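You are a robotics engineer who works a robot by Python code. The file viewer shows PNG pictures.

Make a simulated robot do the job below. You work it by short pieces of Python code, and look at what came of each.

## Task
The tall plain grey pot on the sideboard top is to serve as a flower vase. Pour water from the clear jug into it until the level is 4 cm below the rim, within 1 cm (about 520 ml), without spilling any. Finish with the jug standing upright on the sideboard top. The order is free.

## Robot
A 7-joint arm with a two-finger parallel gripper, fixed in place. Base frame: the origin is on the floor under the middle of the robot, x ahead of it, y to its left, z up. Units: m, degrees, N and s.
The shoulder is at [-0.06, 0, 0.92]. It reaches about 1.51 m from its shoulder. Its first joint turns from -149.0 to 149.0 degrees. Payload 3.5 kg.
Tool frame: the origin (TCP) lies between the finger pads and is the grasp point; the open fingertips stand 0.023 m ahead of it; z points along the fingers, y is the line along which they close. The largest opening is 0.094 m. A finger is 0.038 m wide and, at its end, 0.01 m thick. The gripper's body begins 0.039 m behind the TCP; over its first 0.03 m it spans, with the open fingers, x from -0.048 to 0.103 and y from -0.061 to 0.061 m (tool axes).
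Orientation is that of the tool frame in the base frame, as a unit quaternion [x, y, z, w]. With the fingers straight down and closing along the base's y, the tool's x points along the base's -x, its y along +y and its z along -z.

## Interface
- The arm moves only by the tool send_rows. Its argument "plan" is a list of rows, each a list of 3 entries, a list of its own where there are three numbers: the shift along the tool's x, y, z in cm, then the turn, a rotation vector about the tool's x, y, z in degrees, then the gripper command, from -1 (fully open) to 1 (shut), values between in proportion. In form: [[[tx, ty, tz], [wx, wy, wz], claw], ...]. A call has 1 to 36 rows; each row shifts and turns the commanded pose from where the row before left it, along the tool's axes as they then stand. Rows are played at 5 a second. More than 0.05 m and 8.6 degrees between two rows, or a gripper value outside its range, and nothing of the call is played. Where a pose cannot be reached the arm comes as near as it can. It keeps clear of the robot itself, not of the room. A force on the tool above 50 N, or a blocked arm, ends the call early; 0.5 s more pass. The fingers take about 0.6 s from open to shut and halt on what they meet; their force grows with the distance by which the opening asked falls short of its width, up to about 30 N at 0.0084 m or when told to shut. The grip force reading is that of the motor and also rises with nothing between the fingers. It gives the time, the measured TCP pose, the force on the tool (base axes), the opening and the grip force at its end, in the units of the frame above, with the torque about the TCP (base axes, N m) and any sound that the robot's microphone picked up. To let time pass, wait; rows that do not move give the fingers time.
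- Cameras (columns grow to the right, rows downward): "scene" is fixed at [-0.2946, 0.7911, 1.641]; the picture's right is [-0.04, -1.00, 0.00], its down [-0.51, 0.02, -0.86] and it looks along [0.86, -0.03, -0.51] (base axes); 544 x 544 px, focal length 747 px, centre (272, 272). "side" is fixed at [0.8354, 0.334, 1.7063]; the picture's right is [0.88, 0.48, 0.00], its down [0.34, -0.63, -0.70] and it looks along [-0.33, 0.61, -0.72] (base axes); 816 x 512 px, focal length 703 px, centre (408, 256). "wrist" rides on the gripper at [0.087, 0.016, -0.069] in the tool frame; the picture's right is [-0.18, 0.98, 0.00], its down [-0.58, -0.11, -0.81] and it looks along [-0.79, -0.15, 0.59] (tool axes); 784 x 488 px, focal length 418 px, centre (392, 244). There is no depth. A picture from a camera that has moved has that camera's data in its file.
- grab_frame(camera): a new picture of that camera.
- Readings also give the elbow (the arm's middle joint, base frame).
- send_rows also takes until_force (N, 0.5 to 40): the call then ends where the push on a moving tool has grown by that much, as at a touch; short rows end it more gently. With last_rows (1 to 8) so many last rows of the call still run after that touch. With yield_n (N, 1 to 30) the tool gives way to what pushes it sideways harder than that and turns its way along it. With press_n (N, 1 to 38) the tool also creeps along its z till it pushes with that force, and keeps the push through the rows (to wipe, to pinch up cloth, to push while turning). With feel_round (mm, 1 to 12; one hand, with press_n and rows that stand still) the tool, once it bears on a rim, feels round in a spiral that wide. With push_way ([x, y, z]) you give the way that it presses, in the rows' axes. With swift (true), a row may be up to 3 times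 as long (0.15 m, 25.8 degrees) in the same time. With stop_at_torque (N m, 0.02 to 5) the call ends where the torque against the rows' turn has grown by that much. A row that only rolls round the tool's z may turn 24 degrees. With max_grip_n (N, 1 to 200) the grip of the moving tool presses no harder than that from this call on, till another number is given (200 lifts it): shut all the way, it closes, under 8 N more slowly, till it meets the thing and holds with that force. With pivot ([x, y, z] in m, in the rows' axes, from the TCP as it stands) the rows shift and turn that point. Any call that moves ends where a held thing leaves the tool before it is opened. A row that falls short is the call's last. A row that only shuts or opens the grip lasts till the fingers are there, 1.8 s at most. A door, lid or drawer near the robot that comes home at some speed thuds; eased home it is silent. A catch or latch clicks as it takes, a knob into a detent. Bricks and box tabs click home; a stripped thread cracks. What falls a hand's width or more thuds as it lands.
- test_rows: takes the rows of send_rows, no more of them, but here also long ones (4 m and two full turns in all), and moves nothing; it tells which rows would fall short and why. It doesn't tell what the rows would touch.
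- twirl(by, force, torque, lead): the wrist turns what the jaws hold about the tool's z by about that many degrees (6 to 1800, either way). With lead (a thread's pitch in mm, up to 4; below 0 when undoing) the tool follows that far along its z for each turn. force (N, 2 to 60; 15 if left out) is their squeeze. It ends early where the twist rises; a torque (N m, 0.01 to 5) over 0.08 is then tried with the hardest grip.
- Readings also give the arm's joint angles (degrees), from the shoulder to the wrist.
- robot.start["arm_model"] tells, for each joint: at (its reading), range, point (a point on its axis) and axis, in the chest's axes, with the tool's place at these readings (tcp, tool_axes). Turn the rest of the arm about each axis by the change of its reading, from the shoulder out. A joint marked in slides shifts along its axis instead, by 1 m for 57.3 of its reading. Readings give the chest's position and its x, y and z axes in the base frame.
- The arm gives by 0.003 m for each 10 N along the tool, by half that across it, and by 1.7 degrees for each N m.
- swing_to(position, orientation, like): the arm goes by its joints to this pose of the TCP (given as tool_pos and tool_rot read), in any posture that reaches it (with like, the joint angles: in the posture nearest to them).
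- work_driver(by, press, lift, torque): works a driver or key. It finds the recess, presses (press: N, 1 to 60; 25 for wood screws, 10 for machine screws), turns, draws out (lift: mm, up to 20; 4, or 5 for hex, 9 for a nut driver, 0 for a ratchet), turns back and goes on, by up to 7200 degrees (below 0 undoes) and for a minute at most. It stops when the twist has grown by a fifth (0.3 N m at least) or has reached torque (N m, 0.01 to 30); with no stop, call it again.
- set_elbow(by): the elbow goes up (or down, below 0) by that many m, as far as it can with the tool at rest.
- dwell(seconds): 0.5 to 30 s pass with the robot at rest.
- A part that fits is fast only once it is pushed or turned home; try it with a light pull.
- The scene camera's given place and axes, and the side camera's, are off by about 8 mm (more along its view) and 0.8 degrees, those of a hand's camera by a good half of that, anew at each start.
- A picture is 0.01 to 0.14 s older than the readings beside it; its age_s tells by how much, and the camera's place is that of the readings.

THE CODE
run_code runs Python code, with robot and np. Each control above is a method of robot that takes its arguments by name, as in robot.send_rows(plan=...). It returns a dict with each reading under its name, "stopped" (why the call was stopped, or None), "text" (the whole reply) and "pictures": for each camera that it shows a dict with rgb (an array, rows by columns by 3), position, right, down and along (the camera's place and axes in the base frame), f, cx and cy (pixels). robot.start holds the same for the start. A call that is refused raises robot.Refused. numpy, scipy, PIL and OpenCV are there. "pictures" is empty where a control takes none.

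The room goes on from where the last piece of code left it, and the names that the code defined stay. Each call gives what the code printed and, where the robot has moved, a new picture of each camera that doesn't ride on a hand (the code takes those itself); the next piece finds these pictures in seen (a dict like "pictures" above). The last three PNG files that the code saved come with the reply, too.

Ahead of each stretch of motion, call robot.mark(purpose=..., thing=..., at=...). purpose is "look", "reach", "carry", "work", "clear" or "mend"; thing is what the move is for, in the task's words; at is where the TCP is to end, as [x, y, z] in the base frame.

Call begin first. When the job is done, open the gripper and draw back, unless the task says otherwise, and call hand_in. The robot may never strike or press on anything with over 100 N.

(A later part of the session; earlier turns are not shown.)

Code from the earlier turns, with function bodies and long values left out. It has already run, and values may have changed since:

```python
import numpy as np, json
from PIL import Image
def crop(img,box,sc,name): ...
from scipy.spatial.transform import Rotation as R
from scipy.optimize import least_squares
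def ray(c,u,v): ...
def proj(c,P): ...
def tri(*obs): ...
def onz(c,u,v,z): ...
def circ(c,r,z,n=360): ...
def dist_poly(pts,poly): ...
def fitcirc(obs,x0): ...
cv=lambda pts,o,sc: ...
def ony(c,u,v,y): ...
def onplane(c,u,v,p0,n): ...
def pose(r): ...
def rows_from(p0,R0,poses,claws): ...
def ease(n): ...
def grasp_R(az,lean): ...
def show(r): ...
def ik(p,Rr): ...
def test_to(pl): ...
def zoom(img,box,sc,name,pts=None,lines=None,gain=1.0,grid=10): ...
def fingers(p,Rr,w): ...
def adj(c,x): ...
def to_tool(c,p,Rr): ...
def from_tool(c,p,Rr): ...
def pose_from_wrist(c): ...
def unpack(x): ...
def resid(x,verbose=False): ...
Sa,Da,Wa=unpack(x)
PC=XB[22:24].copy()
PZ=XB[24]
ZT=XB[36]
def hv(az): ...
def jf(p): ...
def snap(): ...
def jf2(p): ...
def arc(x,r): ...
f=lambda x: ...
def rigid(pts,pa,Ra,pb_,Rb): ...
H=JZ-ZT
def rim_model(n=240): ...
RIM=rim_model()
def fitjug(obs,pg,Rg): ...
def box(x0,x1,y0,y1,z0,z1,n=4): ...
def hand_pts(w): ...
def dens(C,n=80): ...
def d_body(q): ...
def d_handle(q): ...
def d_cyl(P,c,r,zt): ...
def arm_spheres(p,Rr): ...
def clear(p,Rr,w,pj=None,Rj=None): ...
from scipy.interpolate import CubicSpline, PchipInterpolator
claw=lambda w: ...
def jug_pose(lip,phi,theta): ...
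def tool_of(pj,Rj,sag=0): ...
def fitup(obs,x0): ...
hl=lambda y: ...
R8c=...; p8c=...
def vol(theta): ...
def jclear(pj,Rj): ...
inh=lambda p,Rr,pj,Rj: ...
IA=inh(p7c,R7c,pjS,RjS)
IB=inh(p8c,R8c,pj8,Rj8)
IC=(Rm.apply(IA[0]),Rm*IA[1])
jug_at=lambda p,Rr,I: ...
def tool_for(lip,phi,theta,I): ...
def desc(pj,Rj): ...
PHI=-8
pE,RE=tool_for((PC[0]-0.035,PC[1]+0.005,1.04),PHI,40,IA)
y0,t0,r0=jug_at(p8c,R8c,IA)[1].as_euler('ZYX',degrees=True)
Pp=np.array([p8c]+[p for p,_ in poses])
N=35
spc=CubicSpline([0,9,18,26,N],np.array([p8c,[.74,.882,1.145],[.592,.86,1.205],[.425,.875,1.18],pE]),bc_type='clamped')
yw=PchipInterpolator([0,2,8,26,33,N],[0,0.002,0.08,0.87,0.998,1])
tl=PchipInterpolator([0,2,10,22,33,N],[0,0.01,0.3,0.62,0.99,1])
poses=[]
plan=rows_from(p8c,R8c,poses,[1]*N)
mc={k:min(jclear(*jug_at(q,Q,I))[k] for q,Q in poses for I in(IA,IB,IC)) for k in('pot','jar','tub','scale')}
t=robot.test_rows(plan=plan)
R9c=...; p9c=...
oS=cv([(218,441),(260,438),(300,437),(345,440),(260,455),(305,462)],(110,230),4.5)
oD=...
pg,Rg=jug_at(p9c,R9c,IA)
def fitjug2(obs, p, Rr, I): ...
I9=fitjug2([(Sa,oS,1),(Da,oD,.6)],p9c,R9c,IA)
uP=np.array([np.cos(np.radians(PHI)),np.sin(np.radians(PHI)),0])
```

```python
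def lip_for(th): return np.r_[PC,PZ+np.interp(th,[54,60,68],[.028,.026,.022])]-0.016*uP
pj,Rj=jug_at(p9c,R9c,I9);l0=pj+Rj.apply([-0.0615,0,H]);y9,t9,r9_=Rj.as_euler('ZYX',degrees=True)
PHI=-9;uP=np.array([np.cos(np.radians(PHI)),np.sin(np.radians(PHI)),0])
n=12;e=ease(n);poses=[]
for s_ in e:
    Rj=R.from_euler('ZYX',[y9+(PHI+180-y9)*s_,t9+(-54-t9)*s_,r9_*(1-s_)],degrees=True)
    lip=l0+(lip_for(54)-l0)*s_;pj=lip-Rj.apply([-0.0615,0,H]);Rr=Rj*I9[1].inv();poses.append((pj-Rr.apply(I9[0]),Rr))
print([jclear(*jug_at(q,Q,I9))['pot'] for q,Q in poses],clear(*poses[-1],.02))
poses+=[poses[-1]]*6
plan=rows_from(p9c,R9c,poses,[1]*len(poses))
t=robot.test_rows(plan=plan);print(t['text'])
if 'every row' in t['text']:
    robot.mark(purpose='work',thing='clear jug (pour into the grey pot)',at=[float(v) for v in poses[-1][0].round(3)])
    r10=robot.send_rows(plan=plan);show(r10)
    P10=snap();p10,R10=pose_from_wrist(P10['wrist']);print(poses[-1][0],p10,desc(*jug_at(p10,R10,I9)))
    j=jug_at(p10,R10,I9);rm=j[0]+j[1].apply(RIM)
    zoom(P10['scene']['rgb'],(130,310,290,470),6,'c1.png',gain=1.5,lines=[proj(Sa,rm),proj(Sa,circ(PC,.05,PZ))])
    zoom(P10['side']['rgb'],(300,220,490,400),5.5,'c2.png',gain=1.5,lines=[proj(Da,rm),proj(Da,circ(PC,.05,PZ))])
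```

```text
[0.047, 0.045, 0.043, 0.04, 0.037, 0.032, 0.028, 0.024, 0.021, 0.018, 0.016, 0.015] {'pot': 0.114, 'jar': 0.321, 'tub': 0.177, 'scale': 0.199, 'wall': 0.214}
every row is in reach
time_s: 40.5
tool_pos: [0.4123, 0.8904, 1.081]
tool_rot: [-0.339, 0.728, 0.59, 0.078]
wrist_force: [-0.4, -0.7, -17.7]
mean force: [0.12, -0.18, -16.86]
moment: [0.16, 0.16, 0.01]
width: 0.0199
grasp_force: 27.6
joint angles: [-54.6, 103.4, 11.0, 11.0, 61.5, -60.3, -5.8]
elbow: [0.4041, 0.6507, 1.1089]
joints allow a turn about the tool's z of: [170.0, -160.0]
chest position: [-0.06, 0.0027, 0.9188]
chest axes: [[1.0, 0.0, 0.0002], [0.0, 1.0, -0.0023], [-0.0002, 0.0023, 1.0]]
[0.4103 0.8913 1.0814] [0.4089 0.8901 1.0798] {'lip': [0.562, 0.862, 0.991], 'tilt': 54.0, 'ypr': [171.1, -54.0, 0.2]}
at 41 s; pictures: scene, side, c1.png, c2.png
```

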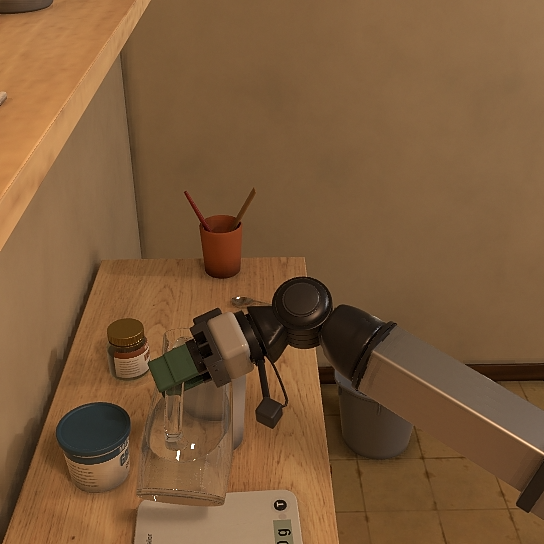

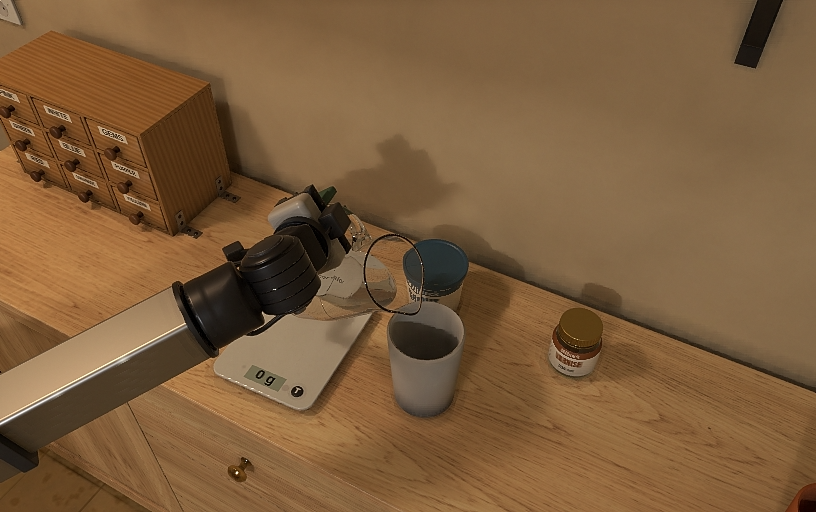

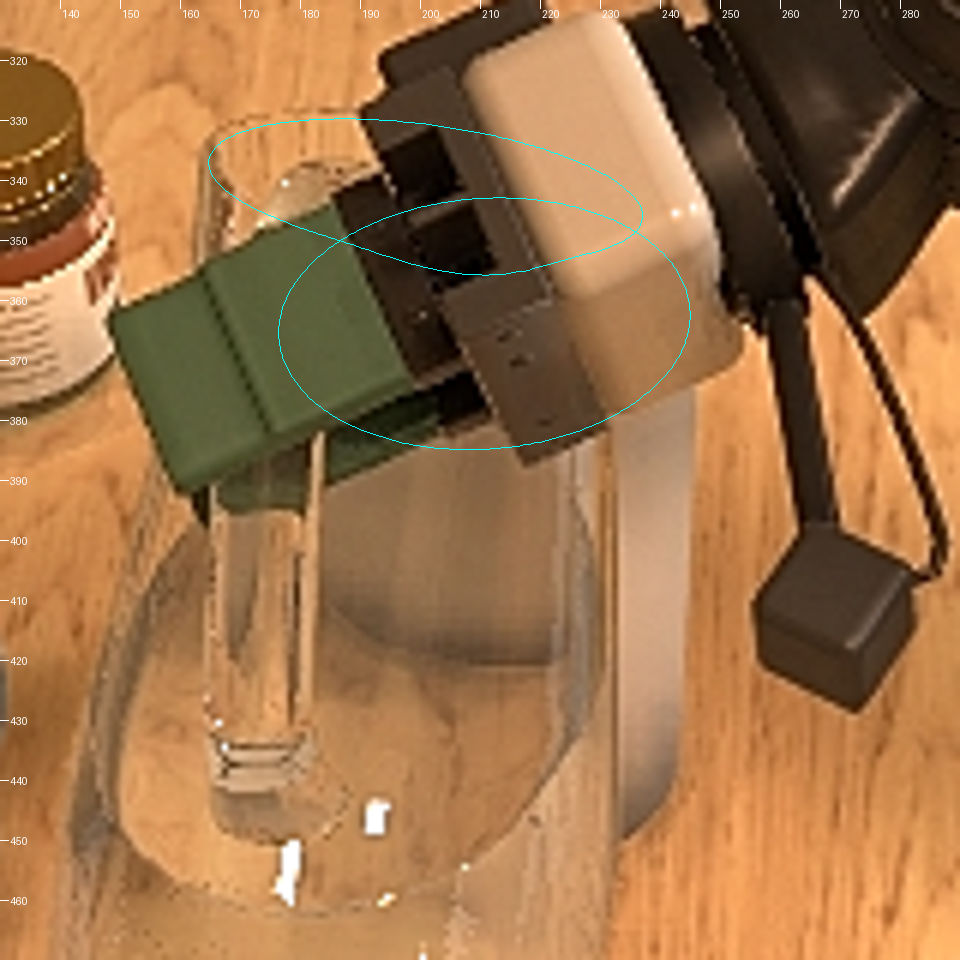

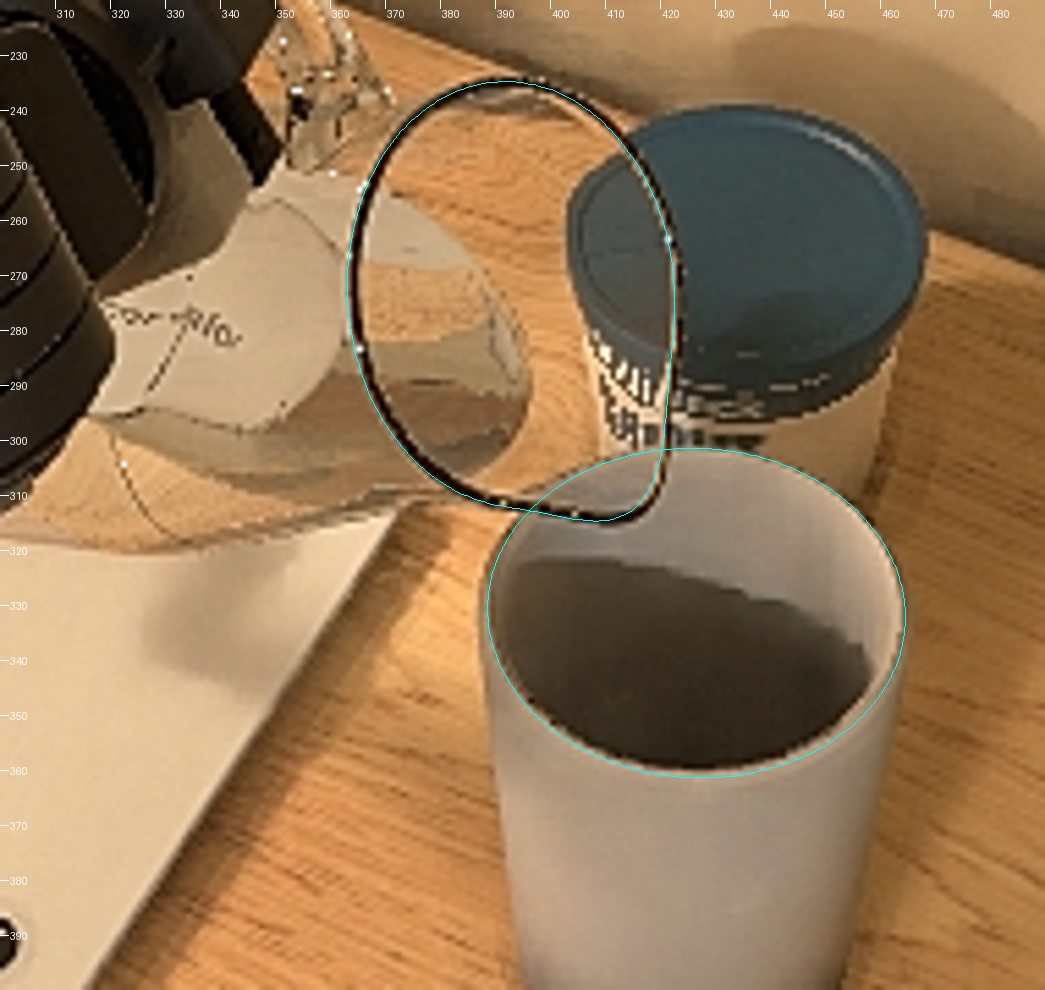

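```python
def pour_rows(ths,th0):
    base=tool_for(lip_for(th0),PHI,th0,I9)
    return rows_from(*base,[tool_for(lip_for(t),PHI,t,I9) for t in ths],[1]*len(ths))
def level_lines(ds=(.03,.04,.05)):
    return [proj(Da,circ(PC,np.interp(PZ-d,[ZT,PZ],[.0395,.0475]),PZ-d)[20:200]) for d in ds]
ths=list(np.r_[54.4,55.1,55.9,56.7,57.3,np.linspace(57.8,66,25)])+[66]*4
plan=pour_rows(ths,54)
robot.mark(purpose='work',thing='clear jug (pour into the grey pot)',at=[float(v) for v in tool_for(lip_for(66),PHI,66,I9)[0].round(3)])
r11=robot.send_rows(plan=plan);show(r11)
P11={c:robot.grab_frame(camera=c)['pictures'][c] for c in('side','wrist')}
p11,R11=pose_from_wrist(P11['wrist']);print(desc(*jug_at(p11,R11,I9)))
j=jug_at(p11,R11,I9);rm=j[0]+j[1].apply(RIM)
zoom(P11['side']['rgb'],(340,230,490,430),5.5,'c2.png',gain=1.7,lines=[proj(Da,rm)])
```

```text
time_s: 47.4
tool_pos: [0.4321, 0.886, 1.1064]
tool_rot: [-0.276, 0.722, 0.635, 0.008]
wrist_force: [-0.2, 0.4, -16.2]
mean force: [0.02, -0.22, -16.38]
moment: [0.08, -0.11, 0.0]
width: 0.0199
grasp_force: 27.5
joint angles: [-52.8, 103.7, 11.4, 11.4, 69.4, -62.1, 0.4]
elbow: [0.4313, 0.6492, 1.1195]
joints allow a turn about the tool's z of: [170.0, -170.0]
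chest position: [-0.06, 0.0026, 0.9188]
chest axes: [[1.0, 0.0, 0.0002], [0.0, 1.0, -0.0022], [-0.0002, 0.0022, 1.0]]
{'lip': [0.563, 0.861, 0.986], 'tilt': 66.0, 'ypr': [171.5, -66.0, -0.2]}
at 48 s; pictures: scene, side, c2.png
```

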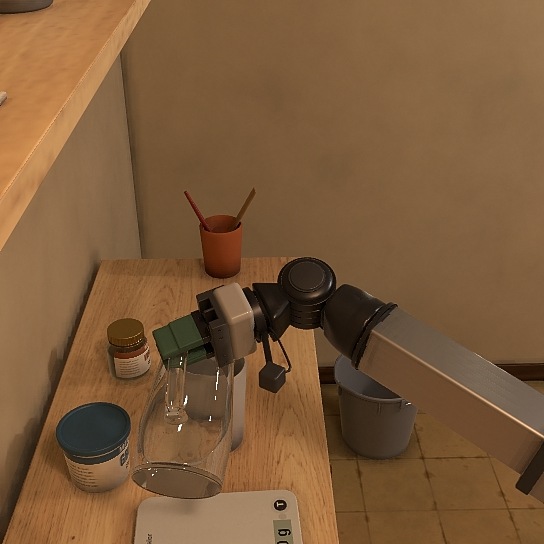

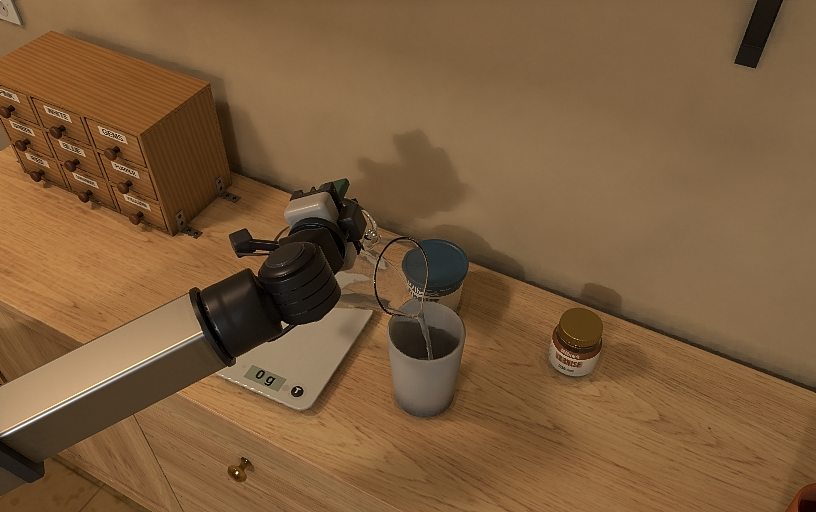

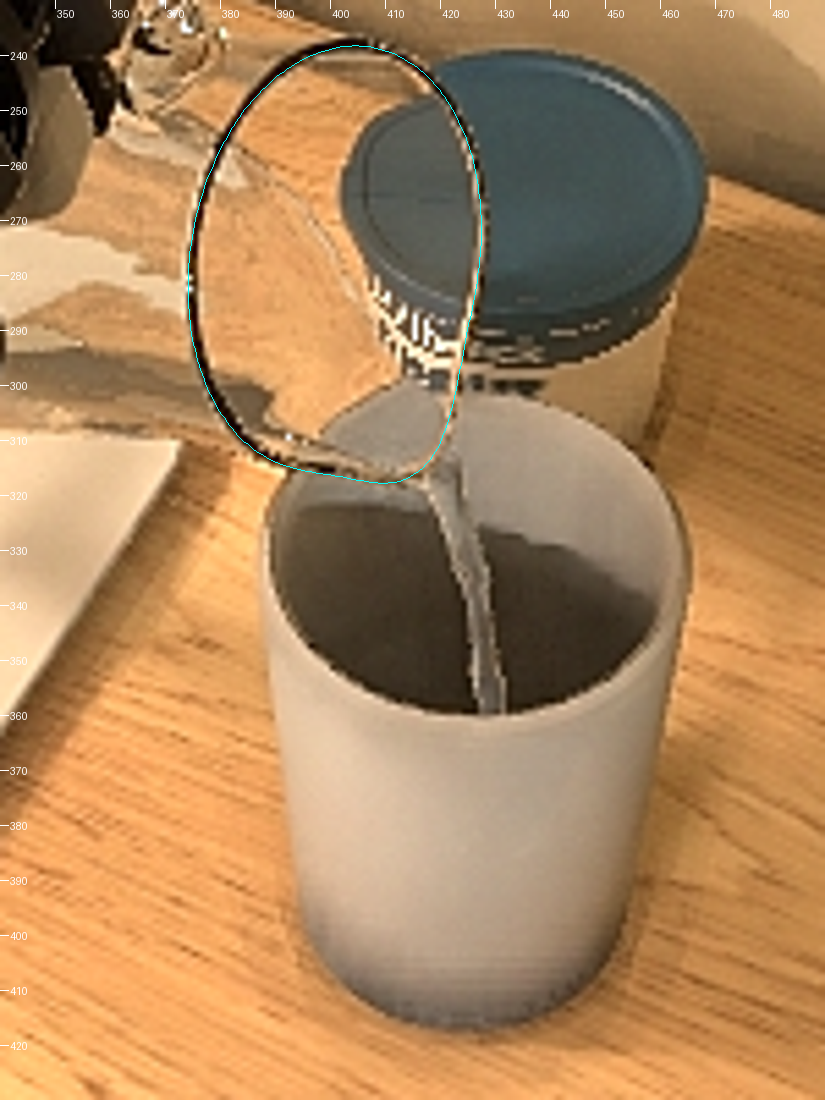

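```python
ths=list(np.linspace(66.25,72,26))+[72]*4
plan=pour_rows(ths,66)
robot.mark(purpose='work',thing='clear jug (pour into the grey pot)',at=[float(v) for v in tool_for(lip_for(72),PHI,72,I9)[0].round(3)])
r12=robot.send_rows(plan=plan);show(r12)
P12={'side':robot.grab_frame(camera='side')['pictures']['side']}
zoom(P12['side']['rgb'],(380,290,480,370),10,'c2.png',gain=2.2,lines=level_lines((.04,.06,.08)))
zoom(P12['side']['rgb'],(380,290,480,370),10,'c1.png',gain=2.2)
```

```text
time_s: 53.7
tool_pos: [0.445, 0.886, 1.1196]
tool_rot: [-0.242, 0.716, 0.654, -0.029]
wrist_force: [0.1, 0.0, -13.8]
mean force: [0.22, -0.13, -14.18]
moment: [0.09, -0.29, 0.02]
width: 0.0198
grasp_force: 27.9
joint angles: [-51.9, 103.8, 11.7, 11.7, 73.1, -62.7, 3.9]
elbow: [0.4494, 0.6482, 1.1244]
joints allow a turn about the tool's z of: [160.0, -170.0]
chest position: [-0.06, 0.0025, 0.9188]
chest axes: [[1.0, 0.0, 0.0002], [0.0, 1.0, -0.0021], [-0.0002, 0.0021, 1.0]]
at 54 s; pictures: scene, side, c2.png, c1.png
```

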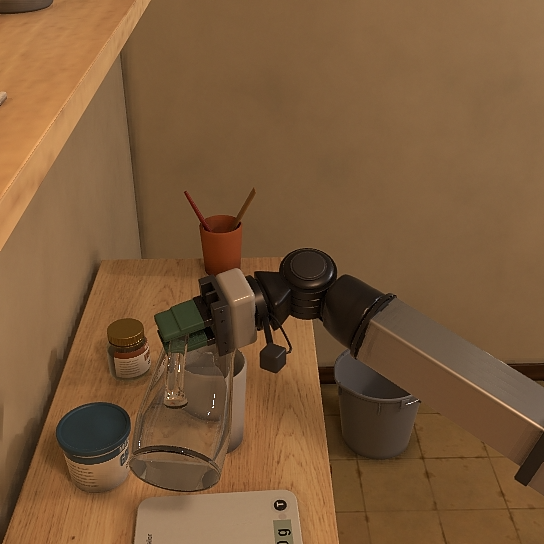

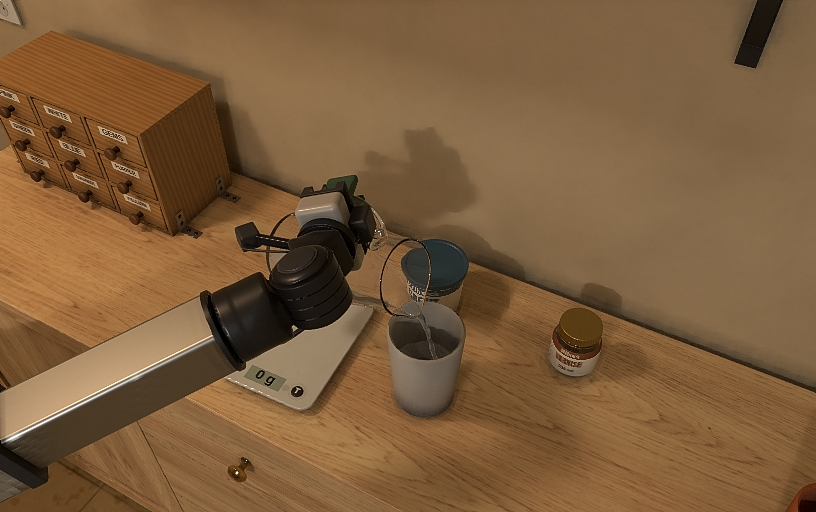

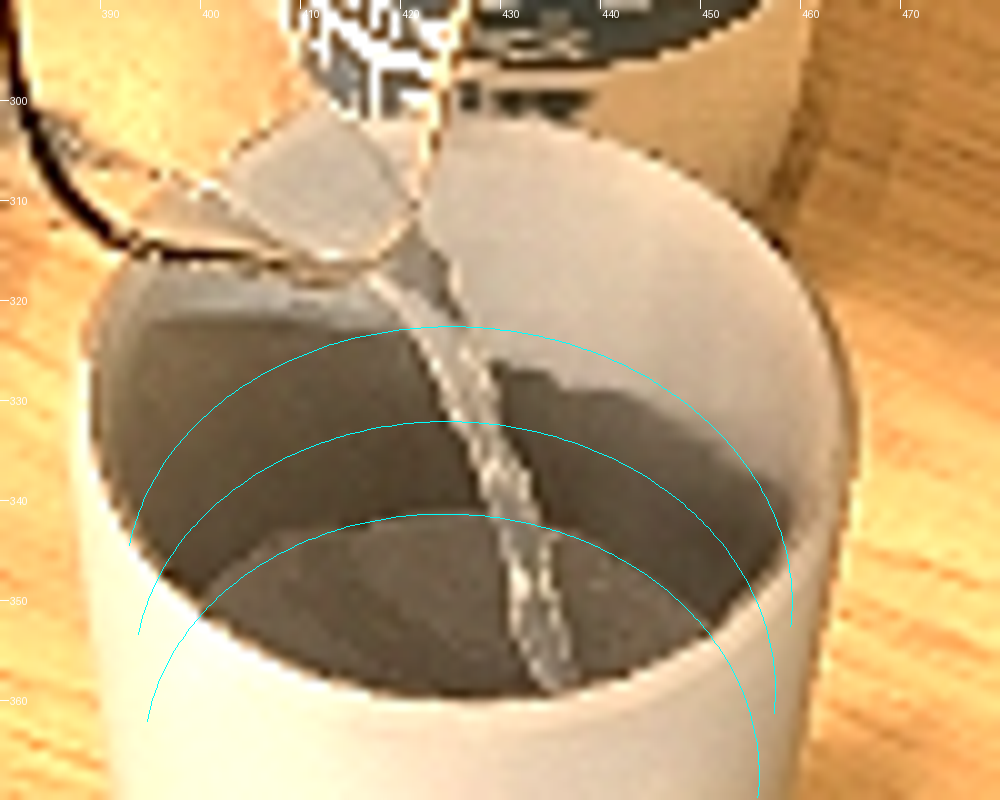

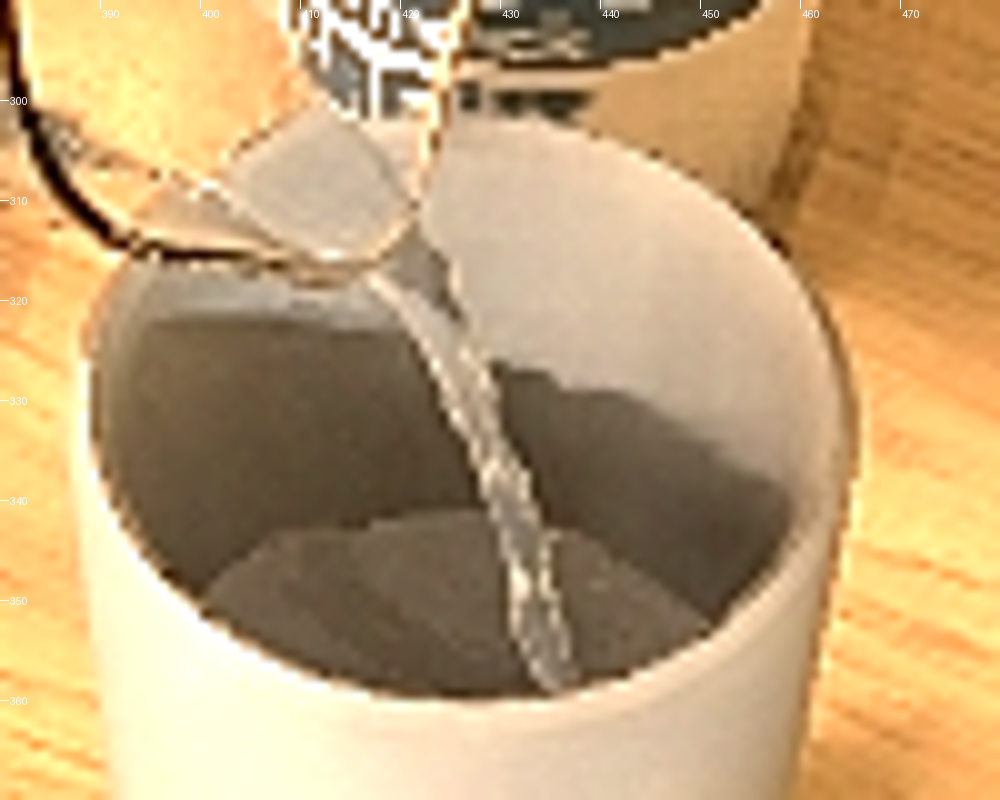

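```python
ths=list(np.linspace(72.25,75.2,15))+[75.2]*4
plan=pour_rows(ths,72)
robot.mark(purpose='work',thing='clear jug (pour into the grey pot)',at=[float(v) for v in tool_for(lip_for(75.2),PHI,75.2,I9)[0].round(3)])
r13=robot.send_rows(plan=plan)
P13={'side':robot.grab_frame(camera='side')['pictures']['side']};show(r13)
zoom(P13['side']['rgb'],(380,290,480,370),10,'c2.png',gain=2.2,lines=level_lines((.04,.05,.06)))
zoom(P13['side']['rgb'],(380,290,480,370),10,'c1.png',gain=2.2)
```

```text
time_s: 57.7
tool_pos: [0.4515, 0.8859, 1.1264]
tool_rot: [-0.226, 0.714, 0.661, -0.046]
wrist_force: [-0.9, -0.1, -13.0]
mean force: [0.03, -0.24, -13.16]
moment: [0.04, -0.34, 0.01]
width: 0.0198
grasp_force: 28.2
joint angles: [-51.5, 103.9, 11.8, 11.8, 74.8, -63.1, 5.8]
elbow: [0.4553, 0.6466, 1.1233]
joints allow a turn about the tool's z of: [160.0, -170.0]
chest position: [-0.06, 0.0025, 0.9188]
chest axes: [[1.0, 0.0, 0.0002], [0.0, 1.0, -0.0021], [-0.0002, 0.0021, 1.0]]
at 58 s; pictures: scene, side, c2.png, c1.png
```

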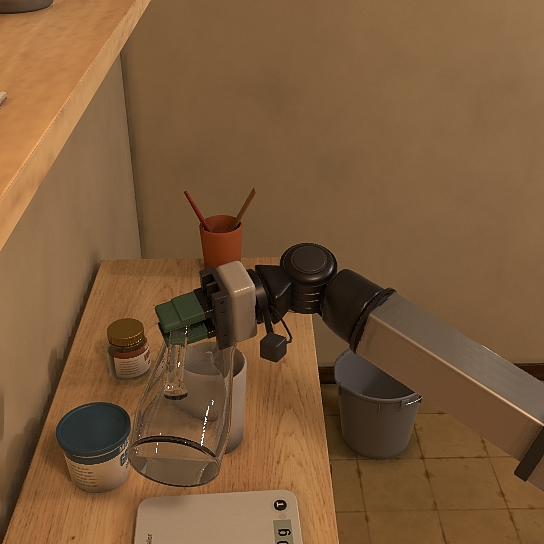

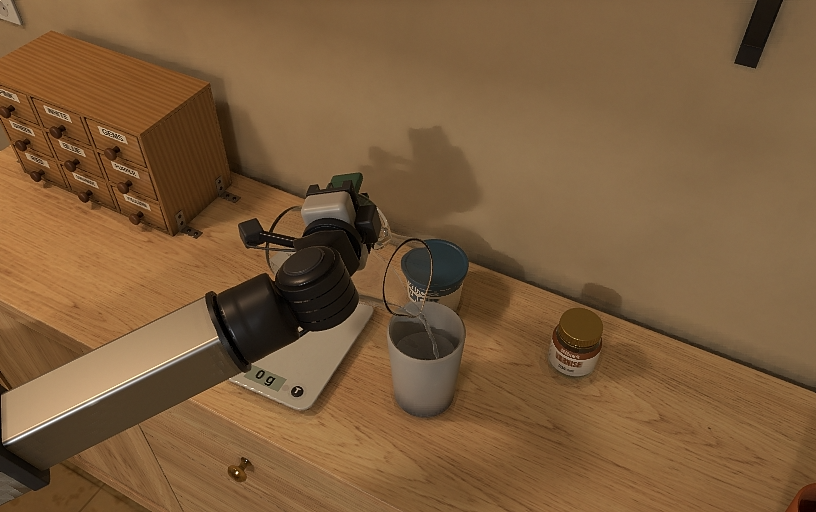

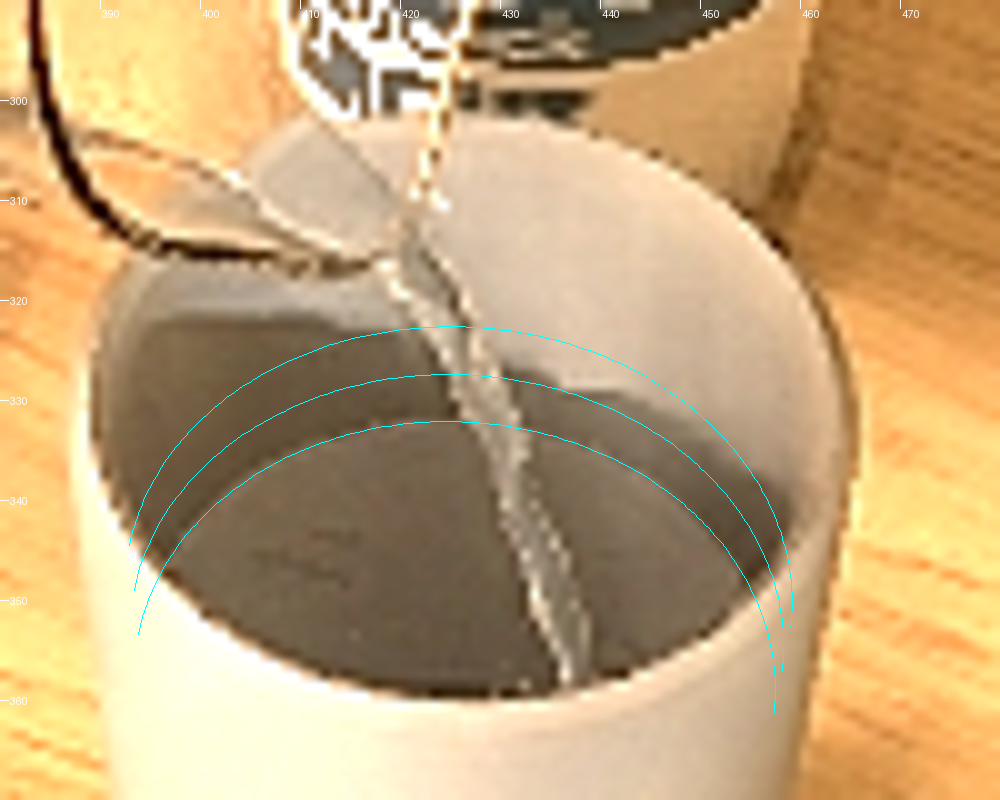

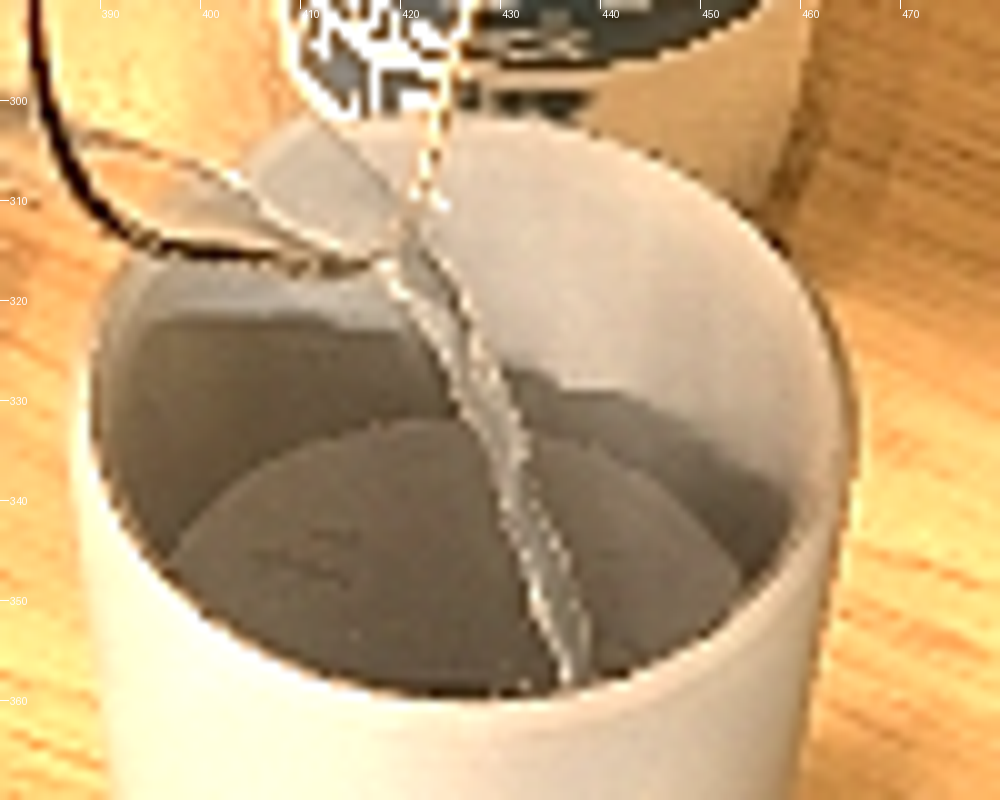

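```python
ths=list(np.linspace(75.4,78.2,16))+[77.4,75.2,72,68.5,65,62,59.5,57.7,56.5,56]+[56]*8
plan=pour_rows(ths,75.2)
robot.mark(purpose='work',thing='clear jug (pour into the grey pot)',at=[float(v) for v in tool_for(lip_for(56),PHI,56,I9)[0].round(3)])
r14=robot.send_rows(plan=plan);show(r14)
P14=snap();p14,R14=pose_from_wrist(P14['wrist']);print(desc(*jug_at(p14,R14,I9)))
zoom(P14['side']['rgb'],(380,290,480,370),10,'c2.png',gain=2.0,lines=level_lines((.03,.04,.05)))
zoom(P14['side']['rgb'],(380,290,480,370),10,'c1.png',gain=2.0)
j=jug_at(p14,R14,I9);rm=j[0]+j[1].apply(RIM)
zoom(P14['side']['rgb'],(300,220,490,440),4.5,'c3.png',gain=1.5,lines=[proj(Da,rm)])
```

```text
time_s: 64.7
tool_pos: [0.4137, 0.8913, 1.0858]
tool_rot: [-0.326, 0.726, 0.602, 0.064]
wrist_force: [-0.4, 0.5, -12.7]
mean force: [-0.15, -0.1, -12.07]
moment: [0.12, 0.04, -0.02]
width: 0.0198
grasp_force: 27.8
joint angles: [-54.3, 103.4, 11.1, 11.1, 63.4, -60.6, -4.6]
elbow: [0.4069, 0.653, 1.1124]
joints allow a turn about the tool's z of: [170.0, -160.0]
chest position: [-0.06, 0.0025, 0.9188]
chest axes: [[1.0, 0.0, 0.0002], [0.0, 1.0, -0.002], [-0.0002, 0.002, 1.0]]
{'lip': [0.562, 0.864, 0.99], 'tilt': 56.6, 'ypr': [171.4, -56.6, -0.3]}
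at 65 s; pictures: scene, side, c2.png, c1.png, c3.png
```

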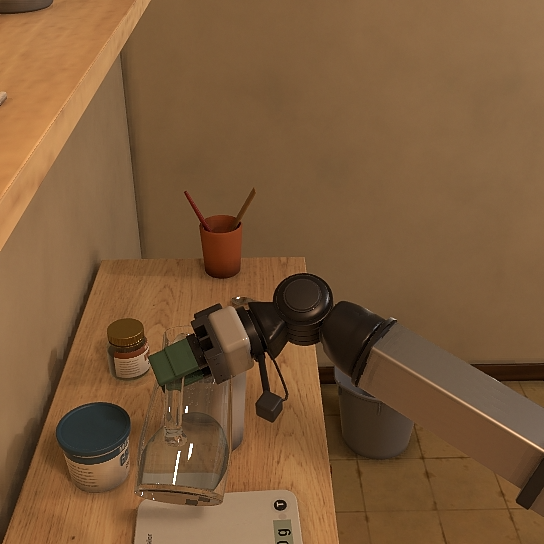

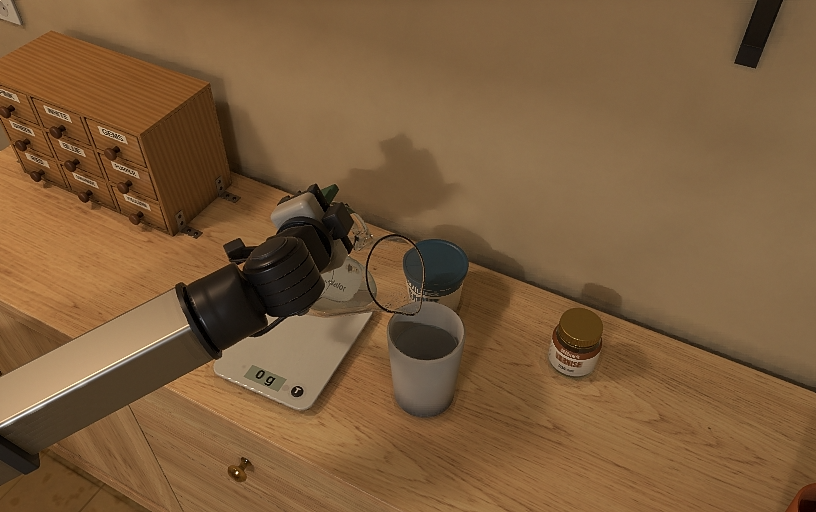

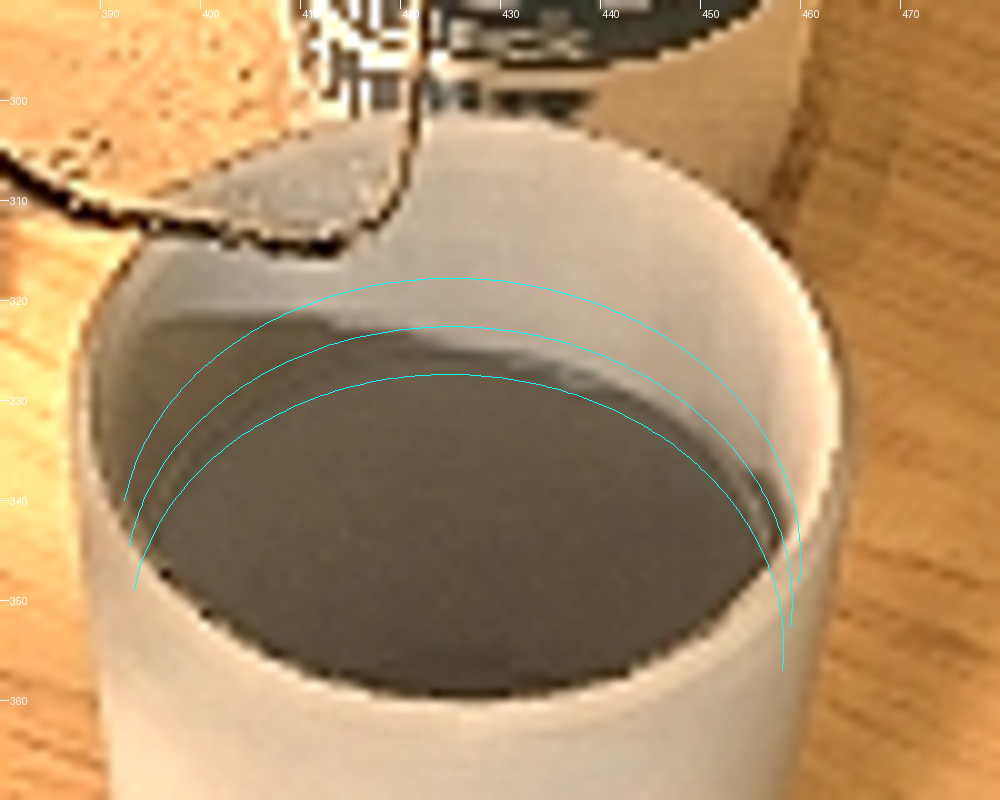

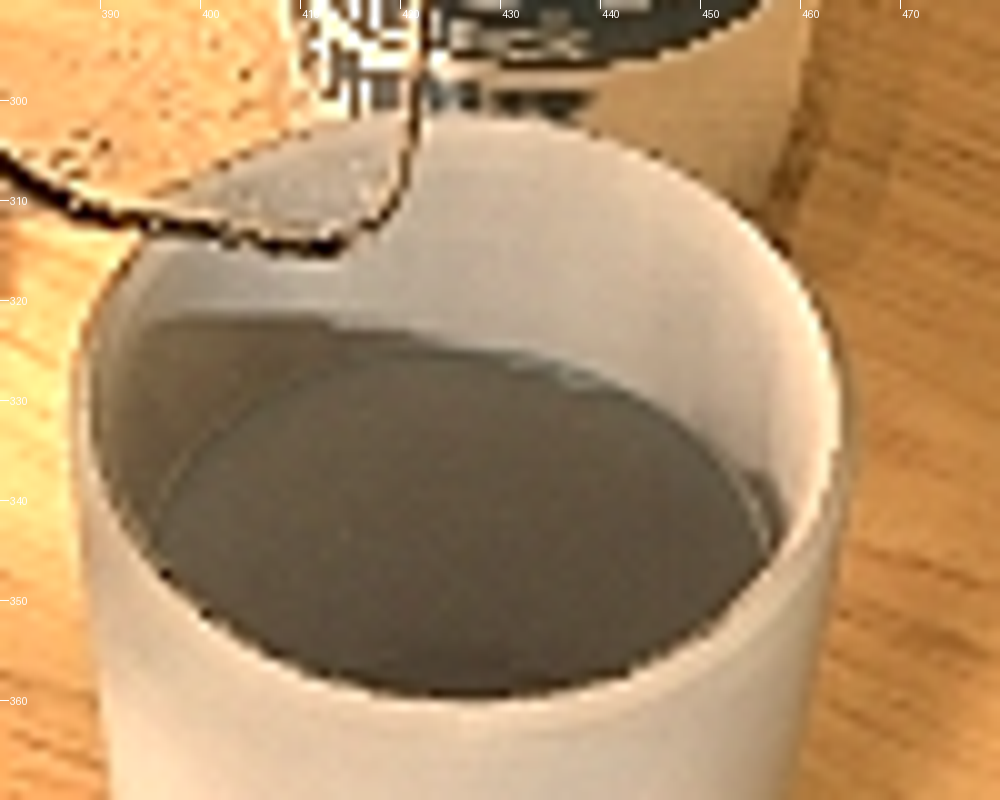

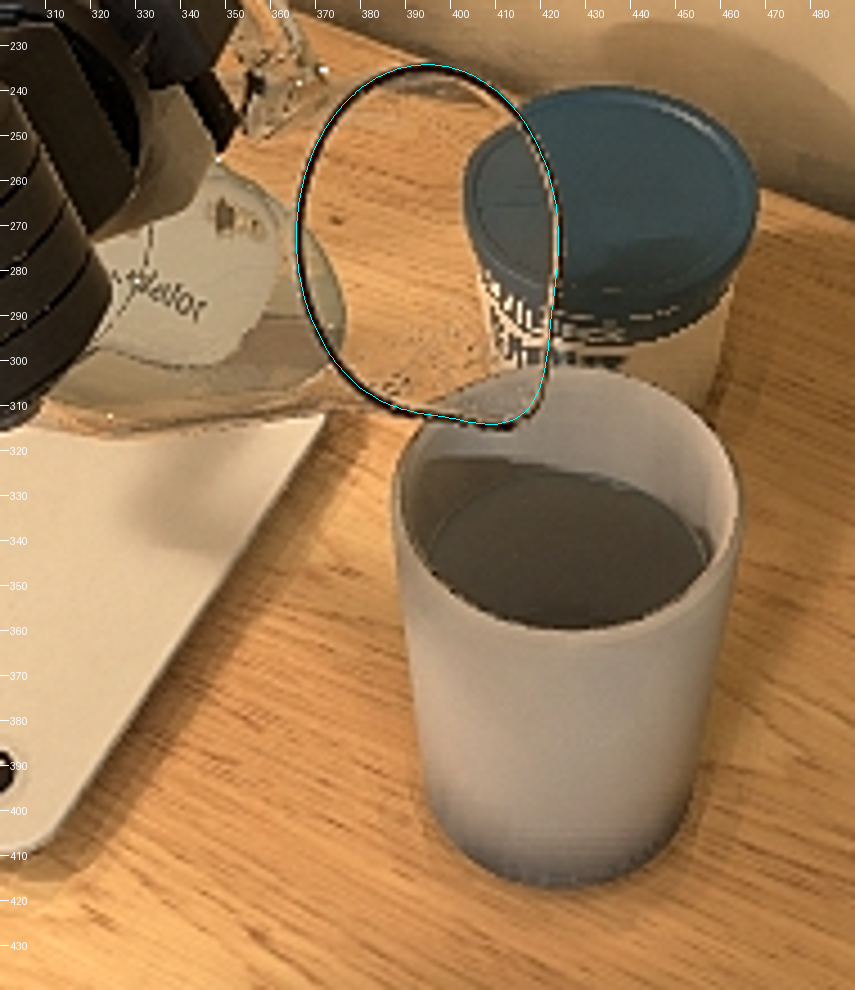

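```python
frames=[robot.grab_frame(camera='side')['pictures']['side']['rgb'].astype(float) for _ in range(6)]
avg=np.mean([f/f[330:355,405:445].mean()*frames[0][330:355,405:445].mean() for f in frames],0)
zoom(avg,(384,296,468,366),12,'c1.png',gain=2.4)
wl=cv([(152,530),(172,480),(215,425),(280,382),(350,358),(430,348),(520,350),(600,370),(680,415),(740,470),(768,530)],(380,290),10)
for free in(0,1):
    f=lambda x:dist_poly(wl,proj(Da,circ(PC+(np.array([.88,.48])*x[2] if free else 0),x[1],x[0])))
    s_=least_squares(f,[PZ-.044,.045,0],x_scale=.003);print('depth',PZ-s_.x[0],'radius',s_.x[1],s_.x[2],np.abs(s_.fun).mean())
# same measure on the two earlier levels, against the weight
for wl_,F in((cv([(205,600),(270,540),(380,520),(450,512),(550,523),(640,565),(715,620)],(380,290),10),14.18),(cv([(172,565),(230,490),(320,440),(410,420),(560,438),(650,485),(745,590)],(380,290),10),13.16)):
    f=lambda x:dist_poly(wl_,proj(Da,circ(PC,x[1],x[0])))
    s_=least_squares(f,[PZ-.06,.044],x_scale=.003);print('depth',PZ-s_.x[0],'radius',s_.x[1],'ml',(17.07-F)/9.81e-3)
```

```text
depth 0.041892406988983666 radius 0.04395366126217878 0.0 0.2747013120143891
depth 0.04215255673725571 radius 0.044112865363347895 0.00048577512708312883 0.21319397163974266
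depth 0.08448203077292415 radius 0.04715536035840194 ml 294.59734964322126
depth 0.057393524846773736 radius 0.042543510504569795 ml 398.57288481141694
at 65 s; pictures: c1.png
```

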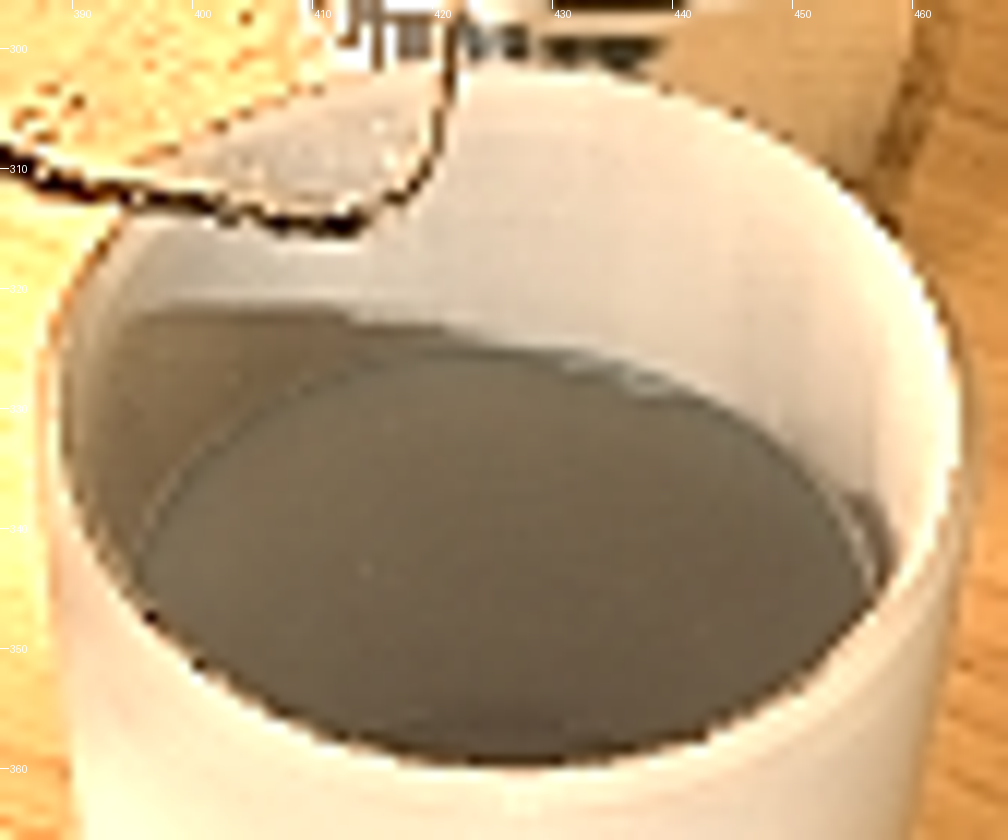

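```python
pjF=np.array([0.737,0.82,ZT]);RjF=R.from_euler('z',76,degrees=True)
RF=RjF*I9[1].inv();pF=pjF-RF.apply(I9[0]);pHov=pF+[0,0,0.032]
print(pF,clear(pF,RF,.036,pjF,RjF),clear(pF-0.066*RF.apply([0,0,1]),RF,.036,pjF,RjF))
ya,ta,ra=jug_at(p14,R14,I9)[1].as_euler('ZYX',degrees=True)
N=36
spc=CubicSpline([0,8,17,26,N],np.array([p14,[.412,.88,1.165],[.575,.856,1.203],[.748,.882,1.14],pHov]),bc_type='clamped')
yw=PchipInterpolator([0,3,9,26,33,N],[0,0.004,0.12,0.9,0.998,1]);tl=PchipInterpolator([0,1,8,16,27,34,N],[0,0.006,0.27,0.55,0.85,0.995,1])
poses=[]
for i in range(1,N+1):
    a=float(yw(i));b=float(tl(i))
    Rj=R.from_euler('ZYX',[ya+(76-ya)*a,ta*(1-b),ra*(1-b)],degrees=True);poses.append((spc(i),Rj*I9[1].inv()))
plan=rows_from(p14,R14,poses,[1]*N)
print(max(np.linalg.norm(r[0]) for r in plan),max(np.linalg.norm(r[1]) for r in plan))
print([jclear(*jug_at(q,Q,I9))['pot'] for q,Q in poses]);print([jclear(*jug_at(q,Q,IB))['pot'] for q,Q in poses[8:]])
print({k:min(jclear(*jug_at(q,Q,I))[k] for q,Q in poses for I in(I9,IB)) for k in('jar','tub','scale','low')},{k:min(clear(q,Q,.02)[k] for q,Q in poses) for k in('pot','jar','tub','wall')})
t=robot.test_rows(plan=plan);print(t['text'])
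okc=min(jclear(*jug_at(q,Q,I))['pot'] for q,Q in poses[8:] for I in(I9,IB))>0.022 and min(jclear(*jug_at(q,Q,I9))['pot'] for q,Q in poses[:8])>0.012
print(okc)
if 'every row' in t['text'] and okc:
    robot.mark(purpose='carry',thing='clear jug (back to the sideboard top)',at=[float(v) for v in pHov.round(3)])
    r15=robot.send_rows(plan=plan);show(r15)
    P15=snap();p15,R15=pose_from_wrist(P15['wrist']);print(pHov,p15)
    j=jug_at(p15,R15,I9);rm=j[0]+j[1].apply(RIM)
    zoom(P15['scene']['rgb'],(170,210,310,330),7,'c1.png',gain=1.5,lines=[proj(Sa,rm)])
    zoom(P15['side']['rgb'],(460,290,620,500),5,'c2.png',gain=1.5,lines=[proj(Da,rm)])
```

```text
[0.7662 0.9172 0.9554] {'pot': 0.017, 'jar': 0.035, 'tub': 0.09, 'scale': 0.122, 'wall': 0.13, 'F-body': 0.014, 'F-handle': 0.005, 'B-jug': 0.002, 'A-jug': 0.069} {'pot': 0.035, 'jar': 0.057, 'tub': 0.051, 'scale': 0.141, 'wall': 0.117, 'F-body': 0.029, 'F-handle': 0.01, 'B-jug': 0.036, 'A-jug': 0.123}
2.364735419692234 5.728472582345397
[0.018, 0.024, 0.032, 0.041, 0.05, 0.056, 0.06, 0.06, 0.057, 0.05, 0.041, 0.035, 0.038, 0.043, 0.047, 0.052, 0.062, 0.069, 0.073, 0.073, 0.072, 0.071, 0.07, 0.069, 0.069, 0.069, 0.068, 0.067, 0.066, 0.064, 0.062, 0.059, 0.057, 0.055, 0.053, 0.053]
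[0.072, 0.067, 0.06, 0.05, 0.041, 0.038, 0.04, 0.042, 0.045, 0.051, 0.059, 0.062, 0.062, 0.059, 0.056, 0.052, 0.048, 0.045, 0.045, 0.046, 0.047, 0.046, 0.044, 0.042, 0.04, 0.038, 0.037, 0.036]
{'jar': 0.059, 'tub': 0.071, 'scale': 0.045, 'low': 0.833} {'pot': 0.045, 'jar': 0.046, 'tub': 0.097, 'wall': 0.13}
every row is in reach
True
time_s: 72.6
tool_pos: [0.768, 0.9185, 0.9918]
tool_rot: [0.099, 0.864, -0.057, 0.49]
wrist_force: [-1.0, -0.1, -11.5]
moment: [1.03, -0.41, -0.03]
width: 0.0198
grasp_force: 29.3
joint angles: [-54.2, 97.9, 18.4, 18.4, -54.9, -74.9, 71.0]
elbow: [0.5652, 0.8673, 1.0667]
joints allow a turn about the tool's z of: [100.0, -240.0]
chest position: [-0.0598, 0.0027, 0.9189]
chest axes: [[1.0, 0.0, 0.0], [0.0, 1.0, -0.0023], [0.0, 0.0023, 1.0]]
[0.7662 0.9172 0.9874] [0.767  0.9176 0.9908]
at 73 s; pictures: scene, side, c1.png, c2.png
```

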